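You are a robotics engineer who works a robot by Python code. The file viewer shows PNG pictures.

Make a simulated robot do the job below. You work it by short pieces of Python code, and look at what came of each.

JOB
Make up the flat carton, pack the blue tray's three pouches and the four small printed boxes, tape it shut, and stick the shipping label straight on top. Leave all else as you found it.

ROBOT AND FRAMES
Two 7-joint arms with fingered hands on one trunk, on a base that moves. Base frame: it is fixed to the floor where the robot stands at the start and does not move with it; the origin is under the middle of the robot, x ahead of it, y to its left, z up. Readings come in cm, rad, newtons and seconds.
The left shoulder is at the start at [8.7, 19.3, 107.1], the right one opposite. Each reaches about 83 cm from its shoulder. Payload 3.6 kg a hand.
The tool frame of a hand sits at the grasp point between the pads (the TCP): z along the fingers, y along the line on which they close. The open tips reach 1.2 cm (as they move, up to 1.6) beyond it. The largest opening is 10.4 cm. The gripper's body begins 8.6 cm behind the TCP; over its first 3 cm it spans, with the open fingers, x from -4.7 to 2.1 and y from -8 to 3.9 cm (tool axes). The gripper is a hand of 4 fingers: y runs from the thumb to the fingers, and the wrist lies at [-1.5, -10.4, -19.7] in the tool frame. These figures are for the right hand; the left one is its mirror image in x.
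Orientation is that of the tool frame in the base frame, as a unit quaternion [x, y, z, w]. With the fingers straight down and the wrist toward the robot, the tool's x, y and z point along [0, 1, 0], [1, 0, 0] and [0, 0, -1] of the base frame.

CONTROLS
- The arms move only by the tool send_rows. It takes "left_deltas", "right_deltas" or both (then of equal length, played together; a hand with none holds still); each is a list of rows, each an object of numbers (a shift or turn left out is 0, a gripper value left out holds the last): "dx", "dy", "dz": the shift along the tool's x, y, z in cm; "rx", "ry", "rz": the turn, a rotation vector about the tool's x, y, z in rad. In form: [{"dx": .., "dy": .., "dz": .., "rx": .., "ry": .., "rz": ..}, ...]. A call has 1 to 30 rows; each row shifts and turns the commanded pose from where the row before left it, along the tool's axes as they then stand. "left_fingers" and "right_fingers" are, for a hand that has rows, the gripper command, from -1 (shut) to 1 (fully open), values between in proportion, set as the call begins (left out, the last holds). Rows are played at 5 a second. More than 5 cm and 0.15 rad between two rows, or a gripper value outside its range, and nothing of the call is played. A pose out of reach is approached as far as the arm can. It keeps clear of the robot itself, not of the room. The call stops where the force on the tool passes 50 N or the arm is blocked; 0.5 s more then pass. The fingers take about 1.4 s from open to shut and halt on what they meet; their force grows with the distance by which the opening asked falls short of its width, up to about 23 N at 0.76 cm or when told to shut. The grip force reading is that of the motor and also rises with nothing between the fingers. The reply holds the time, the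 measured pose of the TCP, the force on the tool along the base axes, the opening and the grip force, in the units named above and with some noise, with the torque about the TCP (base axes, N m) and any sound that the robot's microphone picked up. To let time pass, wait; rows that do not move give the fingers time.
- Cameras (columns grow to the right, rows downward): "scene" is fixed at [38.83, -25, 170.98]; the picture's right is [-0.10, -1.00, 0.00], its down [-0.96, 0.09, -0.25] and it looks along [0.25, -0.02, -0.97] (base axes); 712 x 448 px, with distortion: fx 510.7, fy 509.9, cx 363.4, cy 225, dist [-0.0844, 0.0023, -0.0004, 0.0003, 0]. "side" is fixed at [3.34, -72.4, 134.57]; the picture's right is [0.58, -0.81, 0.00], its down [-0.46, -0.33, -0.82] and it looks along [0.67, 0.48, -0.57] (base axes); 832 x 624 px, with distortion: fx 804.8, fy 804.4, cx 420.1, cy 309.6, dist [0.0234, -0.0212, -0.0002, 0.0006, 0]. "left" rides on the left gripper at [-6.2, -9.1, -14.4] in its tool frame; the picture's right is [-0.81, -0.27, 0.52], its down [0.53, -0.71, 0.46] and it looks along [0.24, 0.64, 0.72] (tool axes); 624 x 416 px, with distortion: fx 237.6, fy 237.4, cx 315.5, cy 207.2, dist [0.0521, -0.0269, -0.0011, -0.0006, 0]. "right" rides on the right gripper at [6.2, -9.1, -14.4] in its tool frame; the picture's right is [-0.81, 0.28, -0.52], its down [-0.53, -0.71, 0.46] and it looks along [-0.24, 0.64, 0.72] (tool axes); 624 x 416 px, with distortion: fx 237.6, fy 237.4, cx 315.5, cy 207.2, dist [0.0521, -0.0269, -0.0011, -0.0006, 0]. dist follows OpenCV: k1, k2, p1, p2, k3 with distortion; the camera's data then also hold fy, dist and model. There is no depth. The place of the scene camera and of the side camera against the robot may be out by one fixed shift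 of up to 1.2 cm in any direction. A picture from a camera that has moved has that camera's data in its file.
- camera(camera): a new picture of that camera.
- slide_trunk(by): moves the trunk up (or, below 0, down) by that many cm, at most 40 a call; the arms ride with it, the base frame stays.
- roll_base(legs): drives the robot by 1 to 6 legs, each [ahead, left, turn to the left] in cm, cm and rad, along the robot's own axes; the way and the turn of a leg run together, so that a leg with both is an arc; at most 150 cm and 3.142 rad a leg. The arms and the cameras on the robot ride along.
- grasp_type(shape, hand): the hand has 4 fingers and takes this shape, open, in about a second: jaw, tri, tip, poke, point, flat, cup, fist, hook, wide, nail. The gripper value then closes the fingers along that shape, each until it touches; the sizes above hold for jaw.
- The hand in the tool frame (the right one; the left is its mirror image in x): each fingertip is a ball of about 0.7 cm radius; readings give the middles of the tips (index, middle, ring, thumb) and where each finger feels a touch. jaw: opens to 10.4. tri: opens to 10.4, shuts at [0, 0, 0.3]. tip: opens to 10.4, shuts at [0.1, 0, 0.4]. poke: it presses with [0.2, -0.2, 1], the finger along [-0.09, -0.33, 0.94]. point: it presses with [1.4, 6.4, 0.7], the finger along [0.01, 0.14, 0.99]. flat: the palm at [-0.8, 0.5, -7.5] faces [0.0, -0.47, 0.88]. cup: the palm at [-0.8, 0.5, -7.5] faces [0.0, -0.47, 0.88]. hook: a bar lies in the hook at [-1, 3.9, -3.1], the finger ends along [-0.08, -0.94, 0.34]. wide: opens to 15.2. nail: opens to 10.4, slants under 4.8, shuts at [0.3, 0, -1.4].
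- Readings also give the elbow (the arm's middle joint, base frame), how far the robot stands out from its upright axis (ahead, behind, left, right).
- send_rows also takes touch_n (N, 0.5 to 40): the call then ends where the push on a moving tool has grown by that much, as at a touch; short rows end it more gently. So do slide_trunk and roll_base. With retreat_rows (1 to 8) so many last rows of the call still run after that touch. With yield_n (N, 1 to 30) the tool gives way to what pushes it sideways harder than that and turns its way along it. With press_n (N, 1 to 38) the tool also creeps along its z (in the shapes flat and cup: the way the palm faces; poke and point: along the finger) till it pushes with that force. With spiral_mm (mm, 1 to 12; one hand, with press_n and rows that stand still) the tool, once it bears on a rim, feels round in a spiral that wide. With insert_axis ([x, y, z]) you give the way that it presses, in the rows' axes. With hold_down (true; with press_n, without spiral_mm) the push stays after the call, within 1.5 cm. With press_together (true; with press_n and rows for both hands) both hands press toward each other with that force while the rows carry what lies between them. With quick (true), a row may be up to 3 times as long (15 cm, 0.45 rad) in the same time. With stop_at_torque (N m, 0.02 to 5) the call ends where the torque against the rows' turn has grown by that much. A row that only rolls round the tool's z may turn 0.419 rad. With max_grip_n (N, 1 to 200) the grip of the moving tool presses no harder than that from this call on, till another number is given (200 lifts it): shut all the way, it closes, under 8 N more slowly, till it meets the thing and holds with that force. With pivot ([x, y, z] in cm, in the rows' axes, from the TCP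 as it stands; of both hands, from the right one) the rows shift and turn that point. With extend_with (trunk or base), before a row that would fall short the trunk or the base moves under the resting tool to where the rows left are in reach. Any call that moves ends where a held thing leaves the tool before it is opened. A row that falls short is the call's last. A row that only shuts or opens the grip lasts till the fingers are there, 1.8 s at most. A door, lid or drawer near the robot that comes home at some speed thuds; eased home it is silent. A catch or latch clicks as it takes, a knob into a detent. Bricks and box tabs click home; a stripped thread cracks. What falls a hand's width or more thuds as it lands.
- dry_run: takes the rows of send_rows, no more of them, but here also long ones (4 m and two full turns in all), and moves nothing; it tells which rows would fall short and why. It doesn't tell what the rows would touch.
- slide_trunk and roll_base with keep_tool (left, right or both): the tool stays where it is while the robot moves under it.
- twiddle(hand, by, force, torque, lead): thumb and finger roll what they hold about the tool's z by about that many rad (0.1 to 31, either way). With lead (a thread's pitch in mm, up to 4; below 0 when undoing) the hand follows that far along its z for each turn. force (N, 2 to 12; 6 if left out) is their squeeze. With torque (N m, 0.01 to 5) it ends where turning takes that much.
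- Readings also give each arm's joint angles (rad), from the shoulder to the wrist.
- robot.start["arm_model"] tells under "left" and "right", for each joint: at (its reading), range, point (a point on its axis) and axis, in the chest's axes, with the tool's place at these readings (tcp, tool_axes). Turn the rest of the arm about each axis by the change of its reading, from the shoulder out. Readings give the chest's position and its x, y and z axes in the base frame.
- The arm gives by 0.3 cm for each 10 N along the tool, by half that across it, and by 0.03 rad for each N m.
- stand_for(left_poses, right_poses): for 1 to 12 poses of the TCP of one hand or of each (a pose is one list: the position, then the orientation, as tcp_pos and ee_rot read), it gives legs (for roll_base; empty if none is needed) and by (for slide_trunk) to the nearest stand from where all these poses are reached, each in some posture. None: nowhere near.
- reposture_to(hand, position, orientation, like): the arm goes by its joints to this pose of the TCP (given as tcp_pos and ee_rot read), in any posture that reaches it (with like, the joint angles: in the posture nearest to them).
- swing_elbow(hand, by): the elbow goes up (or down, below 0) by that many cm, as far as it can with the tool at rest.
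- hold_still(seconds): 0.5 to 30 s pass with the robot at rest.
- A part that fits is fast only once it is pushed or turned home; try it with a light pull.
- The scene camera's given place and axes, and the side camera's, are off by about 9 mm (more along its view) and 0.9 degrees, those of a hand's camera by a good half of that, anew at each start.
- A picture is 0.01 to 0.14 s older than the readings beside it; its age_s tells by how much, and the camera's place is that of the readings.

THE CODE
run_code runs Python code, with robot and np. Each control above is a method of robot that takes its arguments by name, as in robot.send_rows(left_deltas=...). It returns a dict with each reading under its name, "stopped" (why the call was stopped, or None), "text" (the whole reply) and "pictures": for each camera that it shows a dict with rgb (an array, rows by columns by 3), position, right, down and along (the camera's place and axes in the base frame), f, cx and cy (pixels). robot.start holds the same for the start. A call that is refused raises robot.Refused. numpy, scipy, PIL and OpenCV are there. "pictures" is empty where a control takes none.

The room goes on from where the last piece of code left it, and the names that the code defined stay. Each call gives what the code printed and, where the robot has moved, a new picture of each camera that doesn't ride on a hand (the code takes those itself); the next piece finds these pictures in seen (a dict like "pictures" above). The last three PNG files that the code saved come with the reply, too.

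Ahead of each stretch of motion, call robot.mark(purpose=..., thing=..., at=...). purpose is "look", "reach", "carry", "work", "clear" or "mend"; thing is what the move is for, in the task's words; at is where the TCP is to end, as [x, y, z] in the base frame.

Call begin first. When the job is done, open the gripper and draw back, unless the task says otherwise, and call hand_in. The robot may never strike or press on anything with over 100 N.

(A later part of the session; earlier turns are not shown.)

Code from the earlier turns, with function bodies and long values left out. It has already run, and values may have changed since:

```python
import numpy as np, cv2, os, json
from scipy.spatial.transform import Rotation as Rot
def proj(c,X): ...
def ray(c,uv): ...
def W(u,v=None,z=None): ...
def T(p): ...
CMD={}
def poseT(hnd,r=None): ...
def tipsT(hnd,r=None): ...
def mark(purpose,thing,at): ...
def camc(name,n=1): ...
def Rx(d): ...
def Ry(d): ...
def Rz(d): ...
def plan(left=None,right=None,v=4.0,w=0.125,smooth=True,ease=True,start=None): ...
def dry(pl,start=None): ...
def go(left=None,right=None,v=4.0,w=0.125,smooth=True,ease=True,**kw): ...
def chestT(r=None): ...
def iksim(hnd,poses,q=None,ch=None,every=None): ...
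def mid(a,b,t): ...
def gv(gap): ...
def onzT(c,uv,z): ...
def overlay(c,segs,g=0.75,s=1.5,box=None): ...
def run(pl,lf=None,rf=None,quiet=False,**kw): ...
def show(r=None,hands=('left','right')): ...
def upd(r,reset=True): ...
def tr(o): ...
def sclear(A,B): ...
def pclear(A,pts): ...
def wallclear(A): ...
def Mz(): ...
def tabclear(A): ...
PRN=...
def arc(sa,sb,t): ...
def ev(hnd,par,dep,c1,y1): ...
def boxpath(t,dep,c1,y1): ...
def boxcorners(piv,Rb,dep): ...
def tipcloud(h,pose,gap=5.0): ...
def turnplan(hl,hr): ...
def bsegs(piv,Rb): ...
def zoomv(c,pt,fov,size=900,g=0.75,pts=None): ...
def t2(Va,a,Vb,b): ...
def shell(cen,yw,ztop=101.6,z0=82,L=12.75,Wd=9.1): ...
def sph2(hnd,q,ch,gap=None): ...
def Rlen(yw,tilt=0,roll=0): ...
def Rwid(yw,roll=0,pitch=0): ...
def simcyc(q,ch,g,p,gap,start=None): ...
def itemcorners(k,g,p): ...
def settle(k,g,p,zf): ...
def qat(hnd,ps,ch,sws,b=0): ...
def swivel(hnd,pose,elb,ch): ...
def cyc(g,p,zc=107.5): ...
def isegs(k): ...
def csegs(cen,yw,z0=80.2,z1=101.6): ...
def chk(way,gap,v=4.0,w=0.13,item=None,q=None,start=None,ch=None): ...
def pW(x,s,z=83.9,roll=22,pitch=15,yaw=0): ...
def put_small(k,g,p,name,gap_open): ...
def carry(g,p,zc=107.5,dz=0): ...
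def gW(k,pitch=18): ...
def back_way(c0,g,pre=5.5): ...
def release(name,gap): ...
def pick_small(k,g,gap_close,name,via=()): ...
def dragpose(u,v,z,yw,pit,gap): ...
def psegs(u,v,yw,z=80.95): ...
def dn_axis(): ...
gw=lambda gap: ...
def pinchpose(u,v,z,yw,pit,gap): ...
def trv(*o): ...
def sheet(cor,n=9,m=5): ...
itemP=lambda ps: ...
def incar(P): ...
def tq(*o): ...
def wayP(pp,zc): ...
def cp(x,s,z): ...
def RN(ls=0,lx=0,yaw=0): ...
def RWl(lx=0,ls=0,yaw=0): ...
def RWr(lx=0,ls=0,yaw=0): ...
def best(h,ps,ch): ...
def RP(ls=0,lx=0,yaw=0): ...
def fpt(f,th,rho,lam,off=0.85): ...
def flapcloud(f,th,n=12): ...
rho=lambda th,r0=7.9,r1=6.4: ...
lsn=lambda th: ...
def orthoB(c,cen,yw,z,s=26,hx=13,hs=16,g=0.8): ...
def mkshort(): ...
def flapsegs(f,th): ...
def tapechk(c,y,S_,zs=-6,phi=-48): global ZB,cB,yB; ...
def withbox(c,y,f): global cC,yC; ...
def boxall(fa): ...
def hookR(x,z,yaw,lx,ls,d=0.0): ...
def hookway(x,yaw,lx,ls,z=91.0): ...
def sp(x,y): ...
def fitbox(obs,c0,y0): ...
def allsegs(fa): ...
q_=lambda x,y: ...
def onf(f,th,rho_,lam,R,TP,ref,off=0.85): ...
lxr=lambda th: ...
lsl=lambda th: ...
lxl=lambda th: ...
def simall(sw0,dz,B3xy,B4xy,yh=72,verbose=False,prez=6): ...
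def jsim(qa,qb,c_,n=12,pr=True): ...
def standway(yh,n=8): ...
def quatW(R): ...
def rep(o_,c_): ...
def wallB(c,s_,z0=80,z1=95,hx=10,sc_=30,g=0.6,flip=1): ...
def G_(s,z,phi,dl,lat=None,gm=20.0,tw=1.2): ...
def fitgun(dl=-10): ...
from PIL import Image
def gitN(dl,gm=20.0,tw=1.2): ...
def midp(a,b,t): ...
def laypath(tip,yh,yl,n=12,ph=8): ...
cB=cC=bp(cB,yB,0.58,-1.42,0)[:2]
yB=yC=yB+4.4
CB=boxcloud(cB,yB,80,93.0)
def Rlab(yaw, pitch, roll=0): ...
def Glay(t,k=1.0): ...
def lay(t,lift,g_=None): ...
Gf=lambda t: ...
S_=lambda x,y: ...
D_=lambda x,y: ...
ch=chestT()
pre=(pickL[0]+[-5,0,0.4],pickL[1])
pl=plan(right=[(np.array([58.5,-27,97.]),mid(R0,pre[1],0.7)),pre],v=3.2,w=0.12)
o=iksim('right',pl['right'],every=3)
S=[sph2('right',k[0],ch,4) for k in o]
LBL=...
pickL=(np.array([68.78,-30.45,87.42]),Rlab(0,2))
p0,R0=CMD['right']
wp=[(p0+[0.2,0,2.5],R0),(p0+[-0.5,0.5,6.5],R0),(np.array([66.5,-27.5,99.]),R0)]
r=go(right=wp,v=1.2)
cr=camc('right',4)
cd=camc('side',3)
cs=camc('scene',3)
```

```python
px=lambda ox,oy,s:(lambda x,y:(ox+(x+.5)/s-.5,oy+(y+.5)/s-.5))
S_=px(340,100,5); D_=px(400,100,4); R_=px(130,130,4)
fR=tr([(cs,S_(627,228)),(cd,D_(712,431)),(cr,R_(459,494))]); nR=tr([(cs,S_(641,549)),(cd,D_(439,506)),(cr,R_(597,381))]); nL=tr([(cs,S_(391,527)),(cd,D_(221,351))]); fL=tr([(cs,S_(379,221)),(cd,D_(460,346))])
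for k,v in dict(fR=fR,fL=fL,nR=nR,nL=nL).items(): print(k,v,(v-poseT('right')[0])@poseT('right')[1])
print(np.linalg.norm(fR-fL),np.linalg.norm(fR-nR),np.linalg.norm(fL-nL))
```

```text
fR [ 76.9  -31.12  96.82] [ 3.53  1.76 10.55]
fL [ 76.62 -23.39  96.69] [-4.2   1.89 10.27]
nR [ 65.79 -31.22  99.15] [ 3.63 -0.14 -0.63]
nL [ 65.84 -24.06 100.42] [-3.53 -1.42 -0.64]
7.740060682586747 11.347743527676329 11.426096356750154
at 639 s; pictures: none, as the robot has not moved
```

```python
ch=chestT(); ZTOP=93.05
FARt=np.array([-0.335,1.82,10.41]); YAWL=1.6
def Rhold(p,yaw=0,roll=0): return Rlab(yB-90-YAWL+yaw,p,roll)
def holdpose(far,p,yaw=0,roll=0): R=Rhold(p,yaw,roll); return far-R@FARt,R
hovR=holdpose(cp(-4.6,-5.7,ZTOP+1.8),12); print(hovR[0],incar(hovR[0]))
TIPF=np.array([1.1,10.5,-2.0])
def Rflat(yaw,inc,roll=0):
    f=np.array([0,0.88,0.47]);f/=np.linalg.norm(f); n=np.array([0,-f[2],f[1]]); A=np.column_stack([f,n,np.cross(f,n)])
    B=Rz(yaw)@Ry(inc)@Rx(roll)@np.column_stack([[1,0,0],[0,0,-1],np.cross([1,0,0],[0,0,-1])]); return B@A.T
def Lflat(x,s,h,yaw=-75,inc=35,roll=0): R=Rflat(yaw,inc,roll); return cp(x,s,ZTOP+0.7+h)-R@TIPF,R
hovL=Lflat(2.0,-3,7); print(hovL[0],hovL[1].round(2))
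p0,R0=poseT('left'); pr,Rr=poseT('right')
pl=plan(left=[(np.array([35,7,98.]),mid(R0,hovL[1],0.3)),(np.array([48,7,104.]),mid(R0,hovL[1],0.75)),hovL],right=[(np.array([61,-22,100.5]),mid(Rr,hovR[1],0.3)),(np.array([54.5,-15,100.3]),mid(Rr,hovR[1],0.75)),hovR],v=3.2,w=0.11)
oL=iksim('left',pl['left'],every=4); oR=iksim('right',pl['right'],every=4)
SL=[sph2('left',k[0],ch,5) for k in oL]; SR=[sph2('right',k[0],ch,0.01) for k in oR]
print('hh',[round(sclear(a,b)) for a,b in zip(SL,SR)]); print('L carton',[round(float(pclear(a,CB)),1) for a in SL]); print('R carton',[round(float(pclear(a,CB)),1) for a in SR]); print('wall %.1f tab %.1f'%(min(map(wallclear,SL)),min(map(tabclear,SL))))
print('far edge z',[round(float((p+R@FARt)[2]),1) for p,R in pl['right']])
r=dry(pl)
for x,s_ in((-1.5,-3),(-7.7,-3),(-1.5,3),(-7.7,3)):
    o=iksim('left',[Lflat(x,s_,0)],oL[-1][0])[-1]; print(x,s_,o[0],round(o[1],2),o[2].round(0),round(sclear(sph2('left',o[0],ch,5)[:12],sph2('right',oR[-1][0],ch,0.01)),1))
```

```text
[ 51.2  -11.75  98.79] [[-4.66  4.11 98.79]]
[ 54.73   4.66 100.02] [[ 0.97  0.26 -0.03]
 [ 0.26 -0.96  0.12]
 [ 0.   -0.12 -0.99]]
l 0 [-0.15  0.26  0.01  2.1   1.22 -0.72 -0.62] err 0.0 elb [-10.  18.  98.] wr [19. 18. 96.]
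l 4 [ 0.19  0.53  0.04  2.32  1.16 -1.17 -0.23] err 0.0 elb [-1. 27. 99.] wr [ 25.  22. 111.]
l 8 [ 0.91  0.56 -0.32  1.92  1.26 -1.5  -0.33] err 0.0 elb [ 17.  29. 105.] wr [ 40.  20. 121.]
l 12 [ 1.33  0.32 -0.63  1.26  1.19 -1.62 -0.78] err 0.0 elb [ 27.  22. 112.] wr [ 53.  14. 122.]
l 13 [ 1.35  0.29 -0.66  1.2   1.17 -1.61 -0.83] err 0.0 elb [ 28.  21. 112.] wr [ 54.  13. 121.]
r 0 [ 1.95  0.79 -2.16  1.7   0.43 -0.82 -1.41] err 0.0 elb [ 31. -45. 126.] wr [ 47. -26. 110.]
r 4 [ 1.99  0.74 -2.13  1.9   0.5  -1.05 -1.35] err 0.0 elb [ 32. -43. 127.] wr [ 42. -20. 113.]
r 8 [ 1.97  0.61 -2.09  2.02  0.59 -1.25 -1.24] err 0.0 elb [ 34. -40. 127.] wr [ 38. -14. 114.]
r 12 [ 1.93  0.47 -2.05  2.06  0.66 -1.4  -1.13] err 0.0 elb [ 36. -36. 125.] wr [ 34.  -9. 113.]
r 13 [ 1.92  0.46 -2.04  2.06  0.66 -1.4  -1.13] err 0.0 elb [ 36. -35. 125.] wr [ 34.  -9. 113.]
hh [27, 27, 27, 26, 23, 20, 18, 16, 14, 14, 13, 12, 10, 10]
L carton [6.3, 6.4, 6.4, 6.8, 7.6, 8.1, 8.6, 9.4, 10.2, 10.5, 10.2, 9.0, 6.8, 5.7]
R carton [7.7, 7.2, 6.5, 5.8, 5.0, 4.4, 4.0, 3.9, 4.0, 4.0, 4.0, 3.6, 3.1, 2.8]
wall 2.8 tab 6.2
far edge z [97.0, 97.3, 97.6, 97.8, 97.8, 97.6, 97.4, 97.3, 97.1, 96.9, 96.6, 96.0, 95.2, 94.8]
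every row is in reach
-1.5 -3 [ 1.26  0.22 -0.71  1.13  1.1  -1.47 -0.87] 0.0 [ 27.  19. 109.] 8.6
-7.7 -3 [ 1.27  0.11 -0.76  1.1   1.04 -1.43 -0.78] 0.0 [ 28.  16. 109.] 3.7
-1.5 3 [ 1.1   0.34 -0.7   1.5   1.09 -1.52 -0.7 ] 0.0 [ 23.  23. 106.] 7.2
-7.7 3 [ 1.13  0.23 -0.77  1.47  1.02 -1.49 -0.6 ] 0.0 [ 25.  19. 106.] 1.9
at 639 s; pictures: scene, side
```

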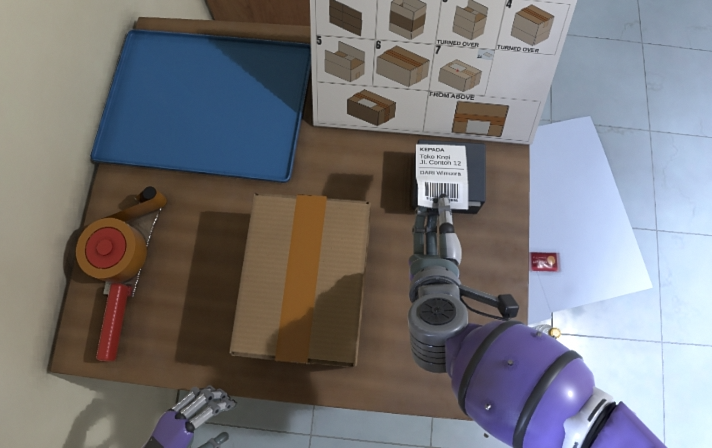

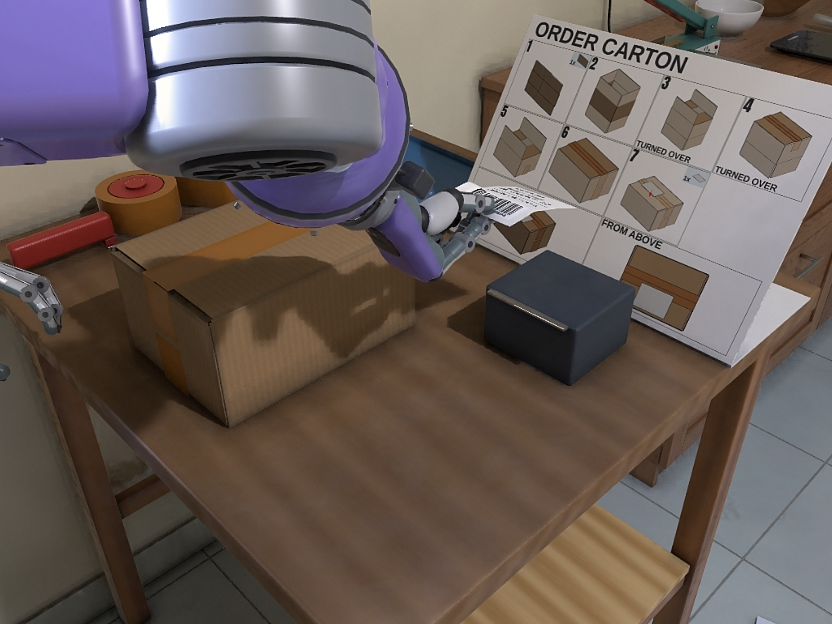

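```python
hovL=Lflat(1.5,-3,6.5,yaw=-70)
best_=None
for v1,t1,v2,t2 in[(4,0.2,3,0.6),(3,0.15,2,0.6),(3,0.1,2,0.5),(2,0.2,1,0.6)]:
    pl=plan(left=[(np.array([37,v1,97.]),mid(R0,hovL[1],t1)),(np.array([47,v2,102.]),mid(R0,hovL[1],t2)),hovL],right=[(np.array([61,-22,100.5]),mid(Rr,hovR[1],0.3)),(np.array([54.5,-15,100.3]),mid(Rr,hovR[1],0.75)),hovR],v=3.0,w=0.11)
    oL=iksim('left',pl['left']); oR=iksim('right',pl['right']); SL=[sph2('left',k[0],ch,5) for k in oL]; SR=[sph2('right',k[0],ch,0.01) for k in oR]
    sc=(min(map(wallclear,SL)),min(pclear(a,CB) for a in SL),min(sclear(a,b) for a,b in zip(SL,SR)),min(map(tabclear,SL))); print(v1,t1,v2,t2,np.round(sc,1))
    if best_ is None or min(sc)>best_[0]: best_=(min(sc),pl)
pl=best_[1]; r=dry(pl)
if 'every row is in reach' in r['text'] and best_[0]>3.5:
    mark('carry','shipping label: onto the top of the carton',hovR[0]); r=run(pl)
    if not r['bad']:
        r=robot.grasp_type(shape='flat',hand='left'); upd(r,reset=False); show(r,('left',)); print((tipsT('left')-poseT('left')[0])@poseT('left')[1])
    cs=camc('scene',4); Image.fromarray(overlay(cs,[],0.9,5,(220,170,420,370))).save('a.png')
    cd=camc('side',3); cr=camc('right',4); Image.fromarray(overlay(cr,[],0.9,4,(130,130,420,380))).save('c.png'); cl=camc('left',3); Image.fromarray(overlay(cl,[],0.8,2)).save('b.png')
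```

```text
4 0.2 3 0.6 [7.4 4.1 8.6 6.1]
3 0.15 2 0.6 [8.5 3.8 8.1 6.2]
3 0.1 2 0.5 [9.  3.9 8.2 6.1]
2 0.2 1 0.6 [9.4 3.4 7.4 6.1]
every row is in reach
t 643.0 
L p [53.78  3.71 99.43] y [ 0.34 -0.93 -0.12] z [-0.04  0.11 -0.99] F [ 0.5  0.3 -0.2] M [-0.03  0.06  0.  ] gap 4.97 0.0 elb [ 27.  21. 110.] q [ 1.27  0.27 -0.59  1.29  1.06 -1.62 -0.72] touch 
R p [ 51.18 -11.83  98.69] y [-0.21  0.01 -0.98] z [ 0.98 -0.06 -0.21] F [-0.4 -1.   0.2] M [-0.01 -0.01 -0.02] gap 0.0 10.0 elb [ 35. -35. 125.] q [ 1.9   0.47 -2.04  2.05  0.65 -1.4  -1.13] touch [[0.56, -0.24, 0.4], [-1.13, -0.15, 0.33], None, [0.01, -0.12, 0.3]]
  > stops so far: 1, the hardest at 56 N
t 643.9 
L p [53.77  3.67 99.47] y [ 0.34 -0.93 -0.12] z [-0.04  0.11 -0.99] F [-0.6  0.3  0.4] M [-0.02 -0.01  0.02] gap 9.59 0.2 elb [ 27.  21. 110.] q [ 1.27  0.27 -0.59  1.3   1.06 -1.62 -0.72] touch 
  > stops so far: 1, the hardest at 56 N
[[-1.15  9.17 -1.86]
 [ 1.15 10.04 -1.4 ]
 [ 3.15  9.12 -1.7 ]
 [-4.6   5.24 -4.63]]
at 644 s; pictures: scene, side, a.png, c.png, b.png
```

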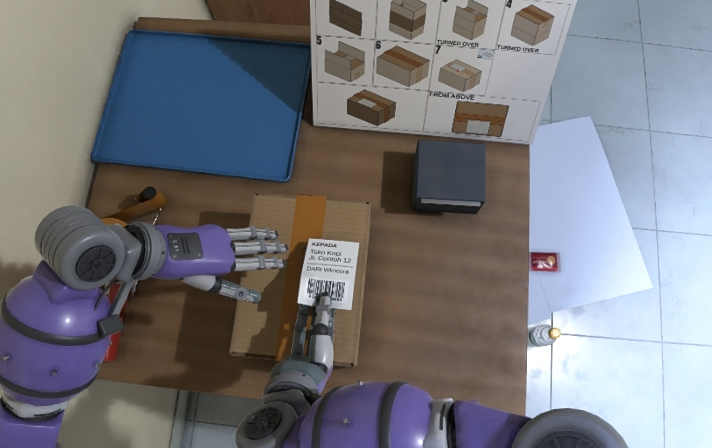

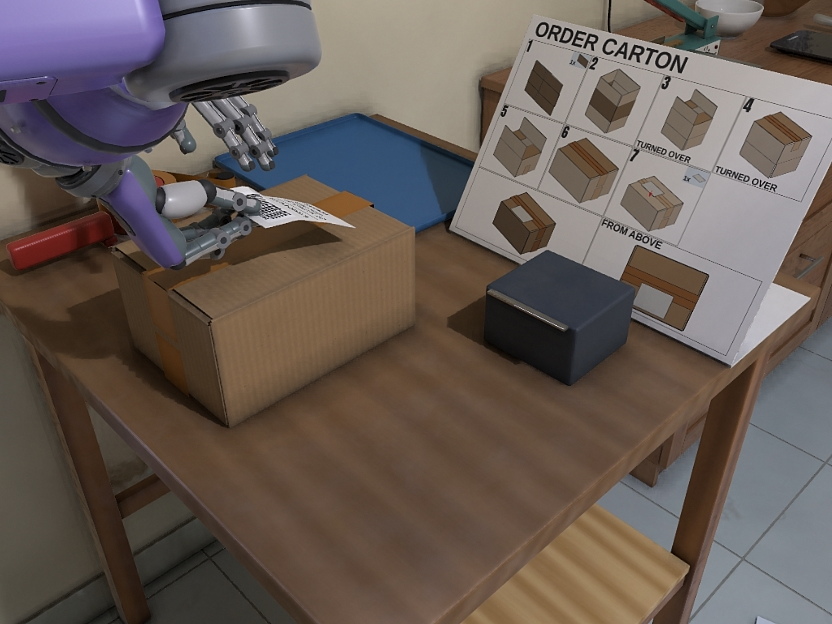

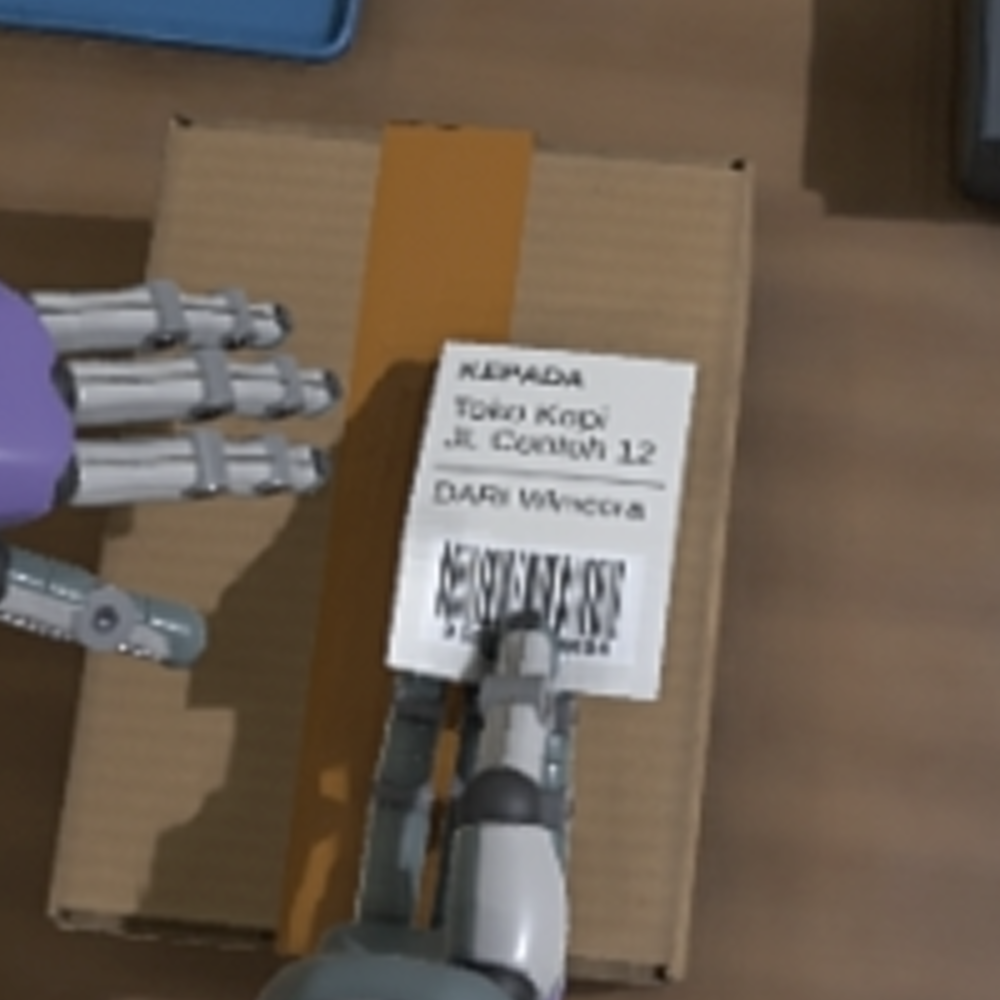

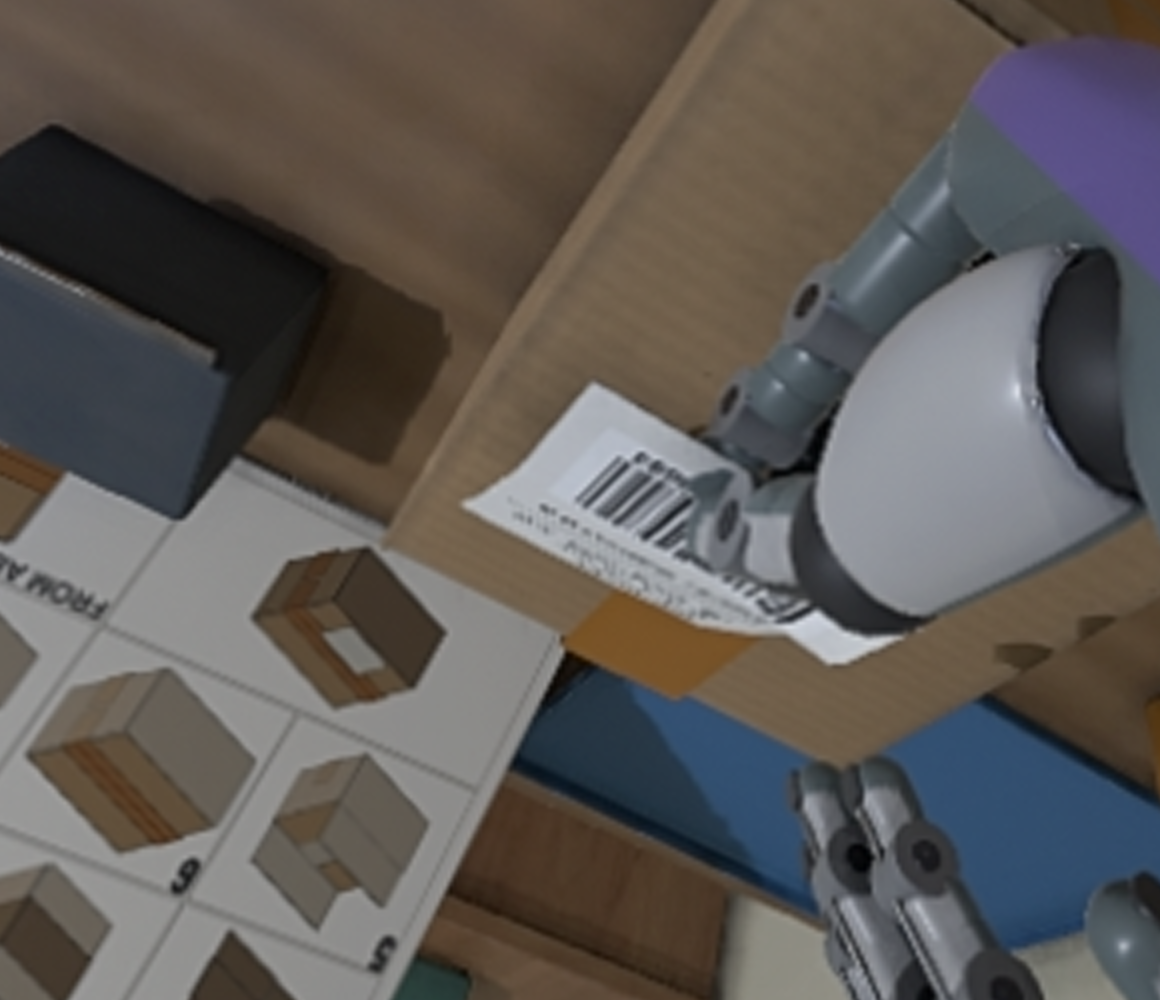

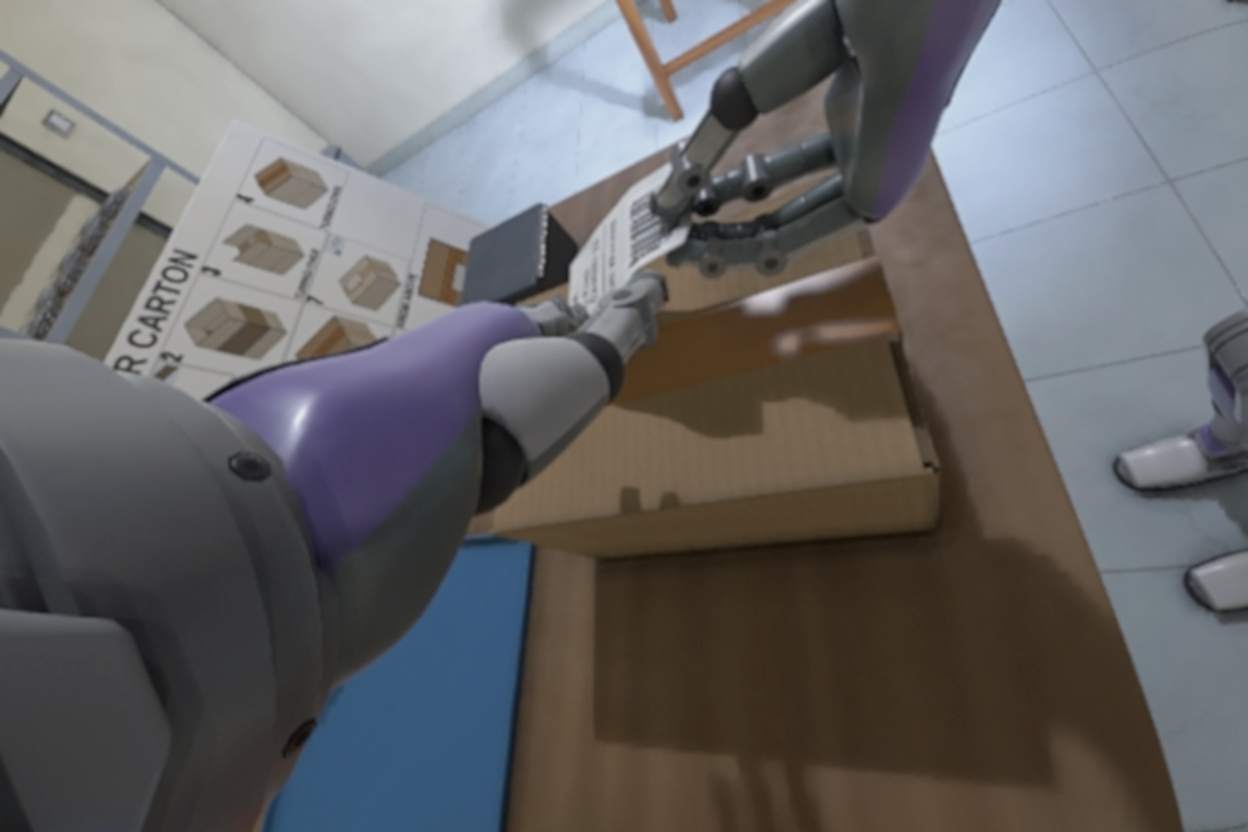

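```python
S_=px(220,170,5); R_=px(130,130,4)
Image.fromarray(overlay(cd,[],0.9,6,(160,150,430,310))).save('b.png')
fR=tr([(cs,S_(696,363)),(cr,R_(462,505))]); nR=tr([(cs,S_(658,701)),(cr,R_(595,382))]); print(incar(fR),incar(nR),proj(cd,W(np.array([fR,nR]))))
fL=onzT(cs,S_(446,341),fR[2]-0.1); nL=onzT(cs,S_(386,666),nR[2]+1.25); print(incar(fL),incar(nL))
Image.fromarray(orthoB(cs,cB,yB,ZTOP,s=34)).save('a.png')
```

```text
[[-8.28 -5.69 95.12]] [[-8.37  4.82 99.08]] [[356.34 226.65]
 [265.65 227.2 ]]
[[-0.67 -5.63 95.02]] [[ -0.97   4.76 100.33]]
at 644 s; pictures: b.png, a.png
```

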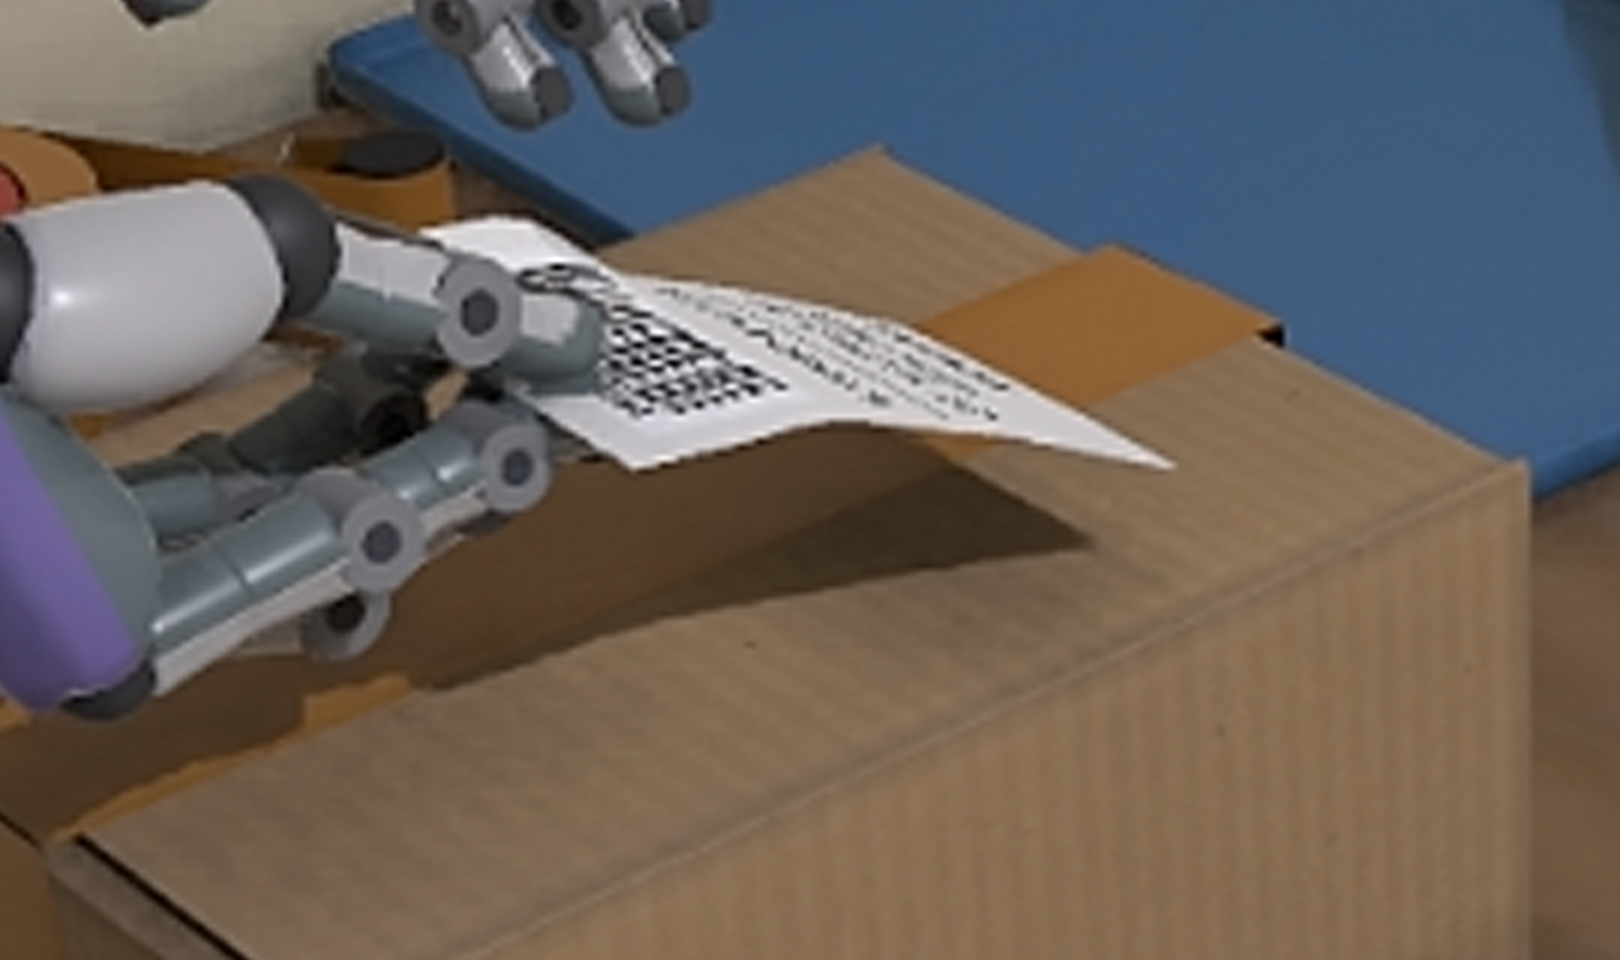

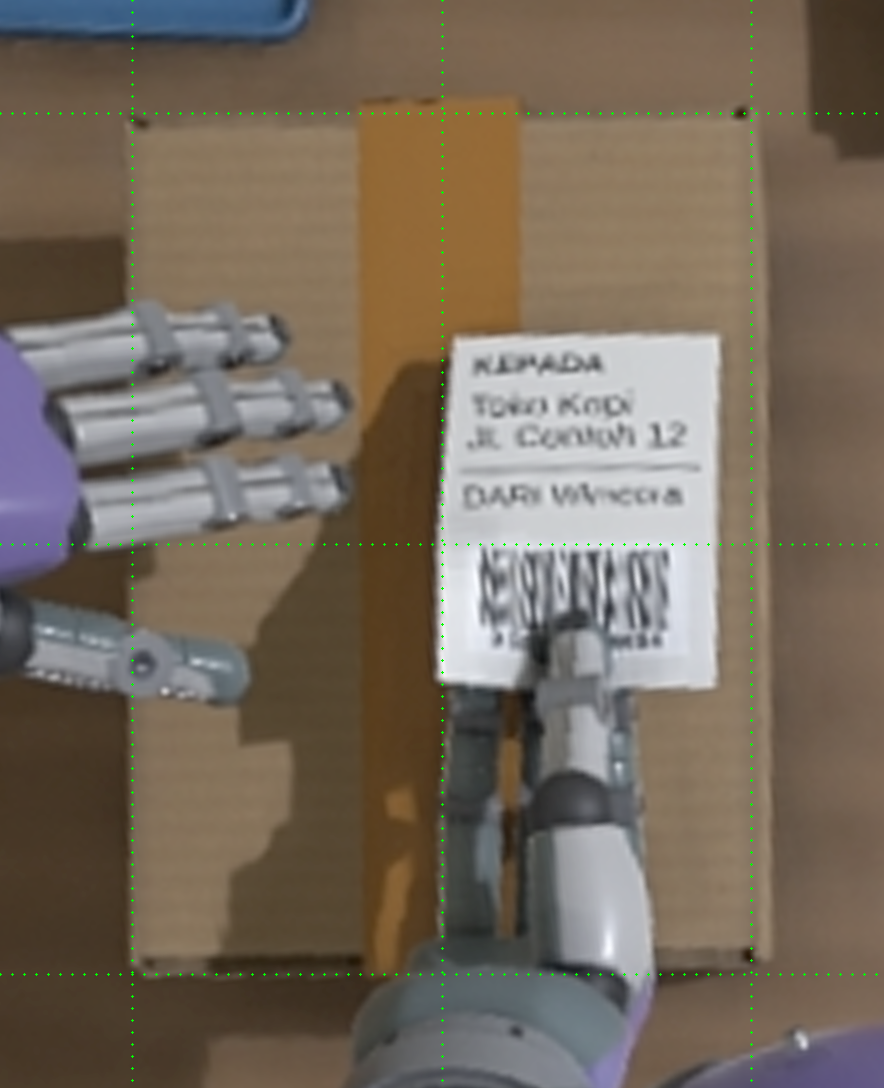

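```python
yB=yC=88.3; ch=chestT()
D6=px(160,150,6); pr,Rr=poseT('right')
def onplane(c,uv,p,n):
    o=T(c['position']); d=T(ray(c,uv)); return o+d*((p-o)@n)/(d@n)
for nm,uv,xt in(('mid PIP',(347,615),-0.3),('idx PIP',(381,541),1.4),('idx DIP',(515,467),1.4),('knuckle low',(105,718),1.2)):
    P_=onplane(cd,D6(*uv),pr+Rr[:,0]*xt,Rr[:,0]); print(nm,((P_-pr)@Rr).round(2),'below TCP %.2f'%(pr[2]-P_[2]))
TF=(tipsT('left')-poseT('left')[0])@poseT('left')[1]; TIPF=TF[1].copy()
lowR=(pr+[0,0,-2.25]+Rz(yB)@[-0.08,0,0],Rr); tR=tipsT('right')+(lowR[0]-pr); qRl=iksim('right',[lowR])[-1][0]; SRl=sph2('right',qRl,ch,0.01)
for yaw,inc,x in[(-80,30,-3.3),(-85,30,-3.3),(-90,30,-3.3),(-90,22,-3.3),(-85,22,-3.3),(-95,25,-4)]:
    Lp=Lflat(x,-4.6,0,yaw,inc); t_=Lp[0]+TF@Lp[1].T; o=iksim('left',[Lp])[-1]
    print(yaw,inc,x,o[0],'err %.1f'%o[1],'tips',(incar(t_)-[0,0,ZTOP+0.7]).round(2).tolist(),'thumb-right %.1f'%(pclear(SRl,t_[3:4])-0.8))
```

```text
mid PIP [-0.3   3.41 -3.15] below TCP 2.69
idx PIP [ 1.4   1.41 -3.65] below TCP 0.63
idx DIP [ 1.4   0.54 -1.37] below TCP 0.25
knuckle low [ 1.2   3.62 -8.02] below TCP 1.89
-80 30 -3.3 [ 1.32  0.09 -0.62  0.85  1.12 -1.43 -1.11] err 0.0 tips [[-2.93, -2.17, 0.49], [-3.3, -4.6, 0.0], [-2.0, -6.37, 0.33], [0.13, 1.98, 3.39]] thumb-right 1.9
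-85 30 -3.3 [ 1.4   0.04 -0.63  0.65  1.15 -1.44 -1.28] err 0.0 tips [[-2.72, -2.22, 0.49], [-3.3, -4.6, 0.0], [-2.16, -6.48, 0.33], [0.69, 1.66, 3.39]] thumb-right 2.5
-90 30 -3.3 [ 1.52 -0.03 -0.64  0.37  1.18 -1.44 -1.49] err 0.2 tips [[-2.51, -2.28, 0.49], [-3.3, -4.6, 0.0], [-2.33, -6.57, 0.33], [1.22, 1.29, 3.39]] thumb-right 3.1
-90 22 -3.3 [ 1.48 -0.01 -0.57  0.34  1.26 -1.43 -1.58] err 1.1 tips [[-2.45, -2.27, 0.36], [-3.3, -4.6, 0.0], [-2.29, -6.57, 0.2], [1.64, 1.3, 2.7]] thumb-right 3.2
-85 22 -3.3 [ 1.38  0.05 -0.55  0.57  1.24 -1.4  -1.41] err 0.0 tips [[-2.66, -2.21, 0.36], [-3.3, -4.6, 0.0], [-2.13, -6.48, 0.2], [1.11, 1.71, 2.7]] thumb-right 2.5
-95 25 -4 [ 1.51 -0.04 -0.61  0.32  1.23 -1.47 -1.61] err 2.9 tips [[-2.98, -2.36, 0.41], [-4.0, -4.6, 0.0], [-3.18, -6.65, 0.25], [1.29, 0.85, 2.97]] thumb-right 3.3
at 644 s; pictures: none, as the robot has not moved
```

```python
far_now=(fR+fL)/2; FARt=(far_now-pr)@Rr; print(FARt)
R16=Rz(0.2)@Rot.from_rotvec(np.radians(4)*(-Rr[:,0])).as_matrix()@Rr; print(R16[:,2],Rr[:,2])
touchP=(cp(-4.58,-5.85,ZTOP+0.1)-R16@FARt,R16); lowR=(np.r_[touchP[0][:2],ZTOP+3.7],R16); print(touchP[0],lowR[0],pr)
Lh=Lflat(-3.3,-4.5,2.6,-83,26)
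pl=plan(left=[Lflat(-1.5,-4,4.2,-78,30),Lh],right=[(touchP[0]+[0,0,0.5],R16),lowR],v=1.2,w=0.05); r=dry(pl)
if 'every row is in reach' in r['text']:
    mark('carry','shipping label: far edge onto the carton',lowR[0]); r=run(pl)
    cs=camc('scene',4); Image.fromarray(orthoB(cs,cB,yB,ZTOP,s=34)).save('a.png')
    cd=camc('side',3); Image.fromarray(overlay(cd,[],0.9,6,(160,150,430,310))).save('b.png')
```

```text
[-0.51  1.55 10.28]
[ 0.96 -0.06 -0.27] [ 0.98 -0.06 -0.21]
[ 51.71 -11.96  97.45] [ 51.71 -11.96  96.75] [ 51.21 -11.84  98.7 ]
every row is in reach
t 646.0 
L p [57.46 -0.83 94.65] y [ 0.13 -0.99  0.03] z [ 0.   -0.03 -1.  ] F [0.4 0.1 0.1] M [ 0.01 -0.03  0.03] gap 0.01 0.1 elb [ 29.  16. 112.] q [ 1.35  0.09 -0.58  0.81  1.18 -1.47 -1.19] touch 
R p [ 51.61 -12.1   96.74] y [-0.27  0.01 -0.96] z [ 0.96 -0.06 -0.27] F [-0.4  0.3  0.1] M [0.01 0.   0.  ] gap 0.0 10.0 elb [ 35. -36. 124.] q [ 1.88  0.47 -2.04  2.    0.7  -1.33 -1.19] touch [[0.7, -0.25, 0.43], [-1.11, -0.09, 0.23], None, [-0.03, -0.13, 0.29]]
  > stops so far: 1, the hardest at 56 N
at 646 s; pictures: scene, side, a.png, b.png
```

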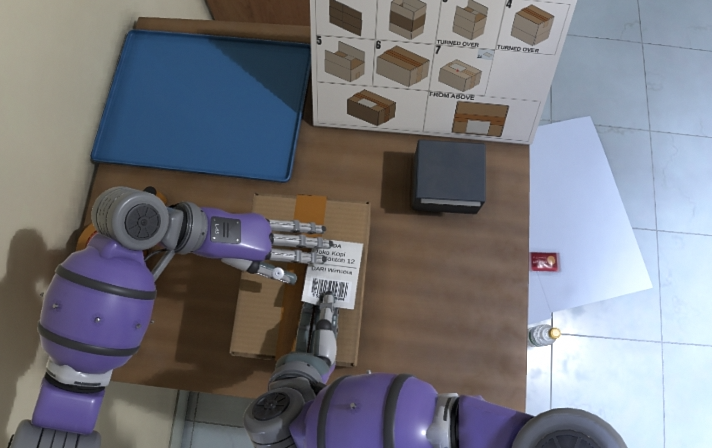

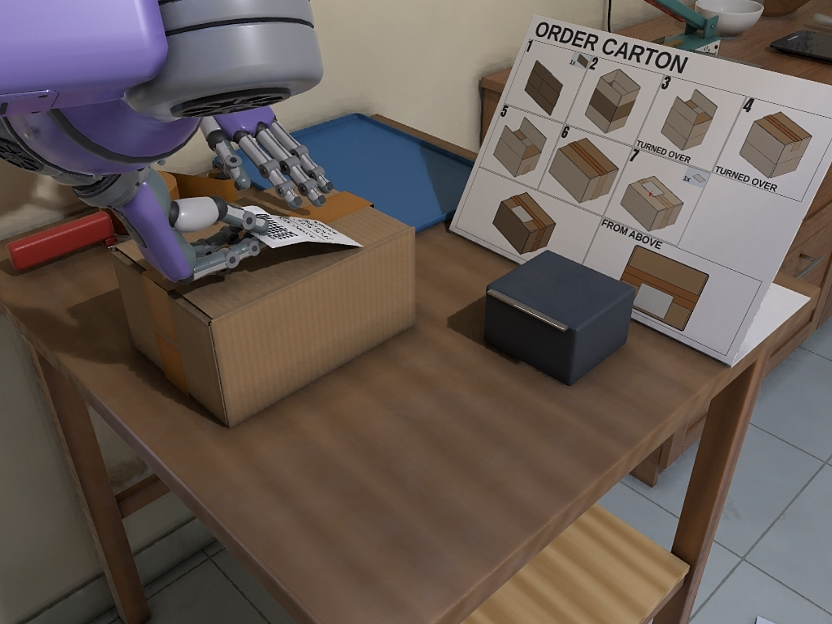

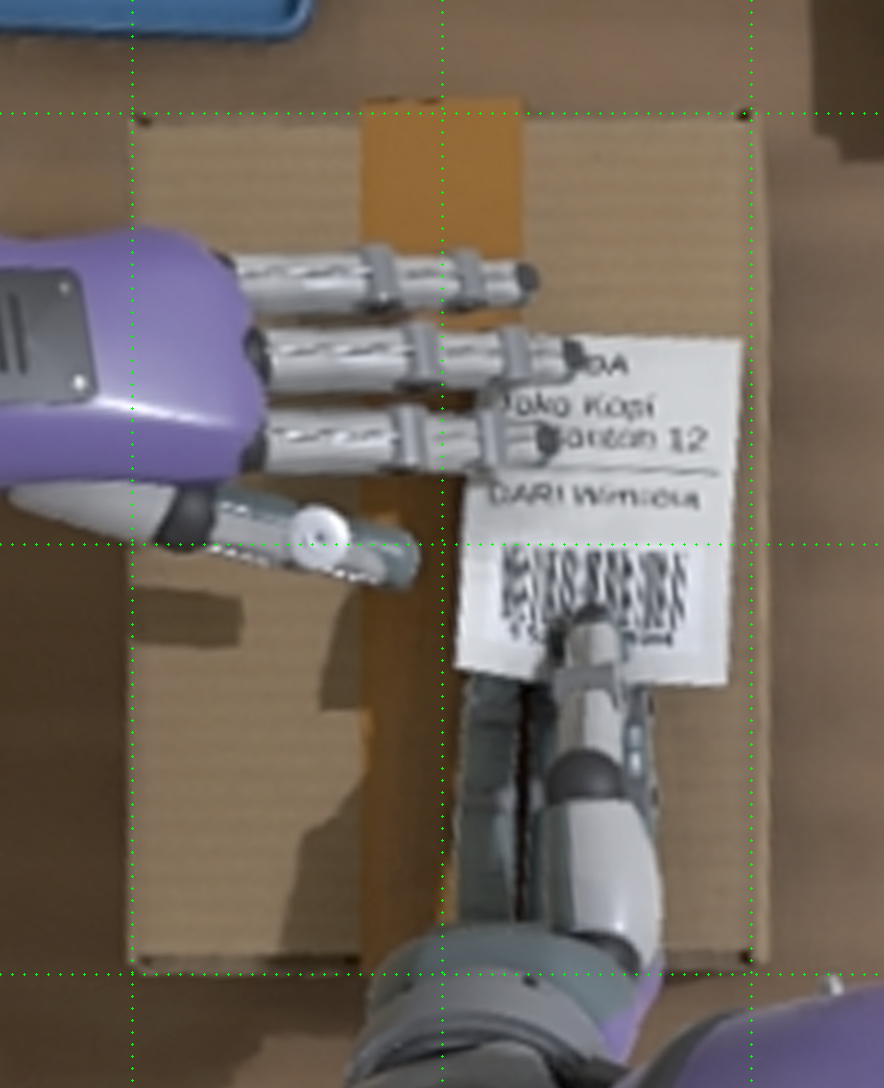

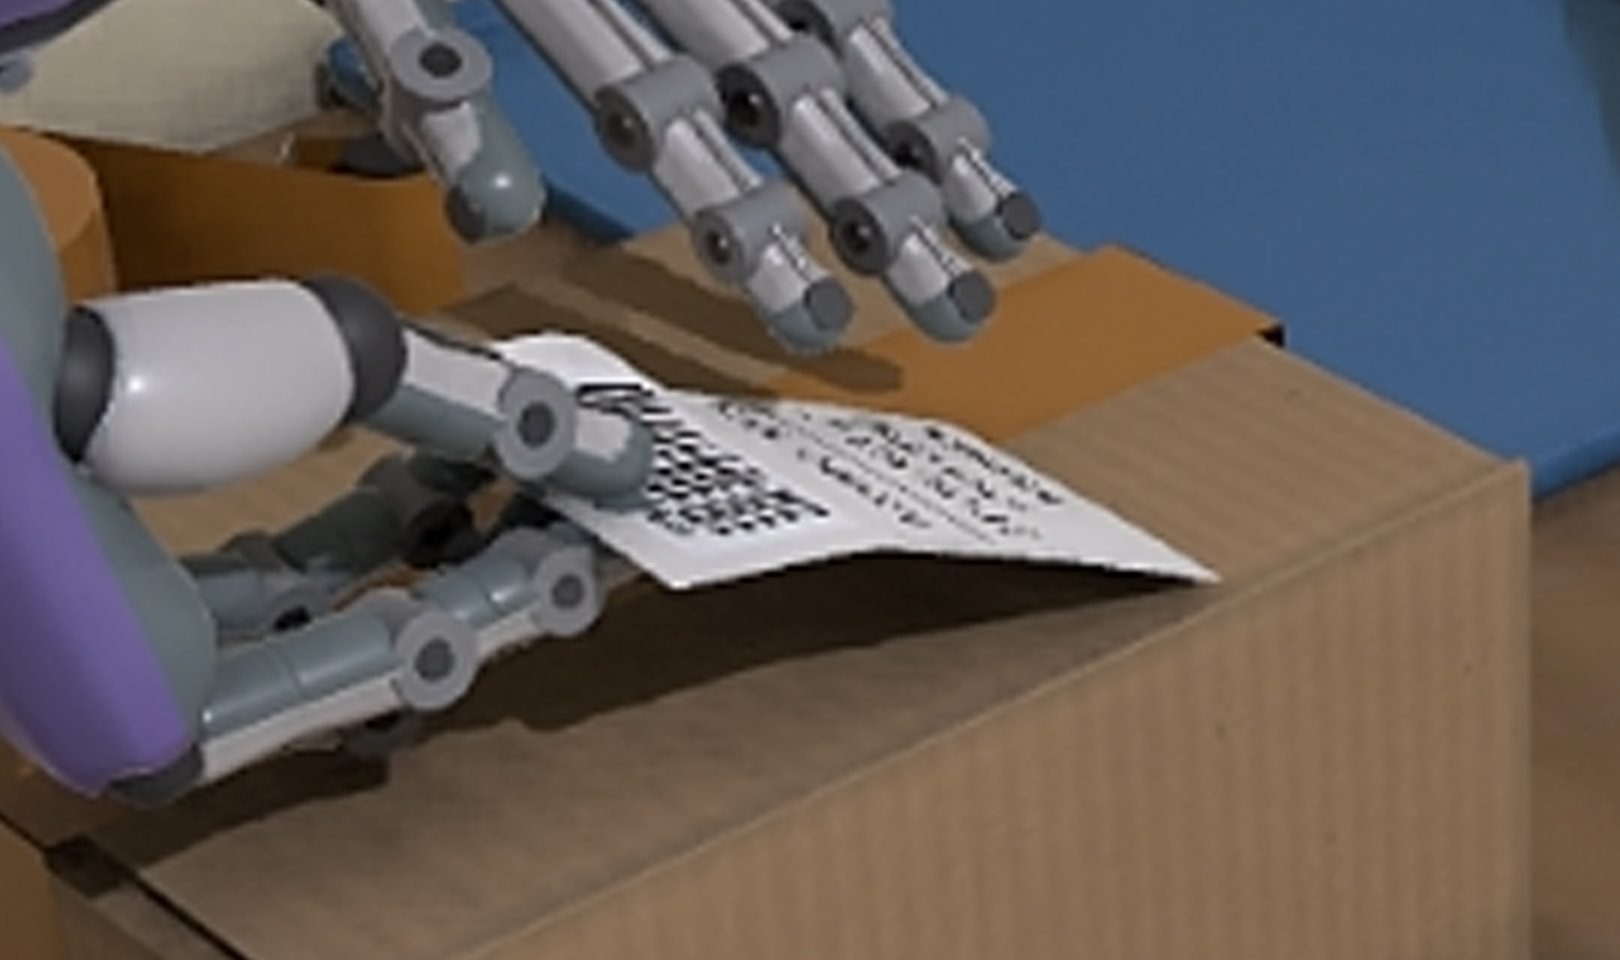

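```python
pc,Rc_=CMD['right']; fix=(pc+Rz(yB)@[0.22,0.05,0],Rz(1.5)@Rc_)
mark('carry','shipping label: square it up on the carton',fix[0]); r=go(right=[fix],v=0.2,w=0.015)
cs=camc('scene',4); Image.fromarray(orthoB(cs,cB,yB,ZTOP,s=34)).save('a.png'); print((tipsT('left')-poseT('left')[0])@poseT('left')[1], incar(tipsT('left')))
```

```text
t 646.8 
R p [ 51.65 -11.86  96.65] y [-0.27  0.   -0.96] z [ 0.96 -0.03 -0.27] F [-0.7 -0.1  0.1] M [-0.03  0.02  0.02] gap 0.0 9.5 elb [ 35. -36. 125.] q [ 1.88  0.48 -2.04  2.    0.69 -1.32 -1.21] touch [[0.66, -0.18, 0.37], [-1.09, -0.03, 0.34], None, [0.01, -0.16, 0.25]]
  > stops so far: 1, the hardest at 56 N
[[-1.14  9.65 -2.45]
 [ 1.09 10.73 -1.97]
 [ 3.27  9.74 -2.41]
 [-4.05  5.56 -4.67]] [[-3.12 -2.17 97.38]
 [-3.85 -4.55 96.93]
 [-2.51 -6.54 97.34]
 [ 0.52  1.35 99.47]]
at 647 s; pictures: scene, side, a.png
```

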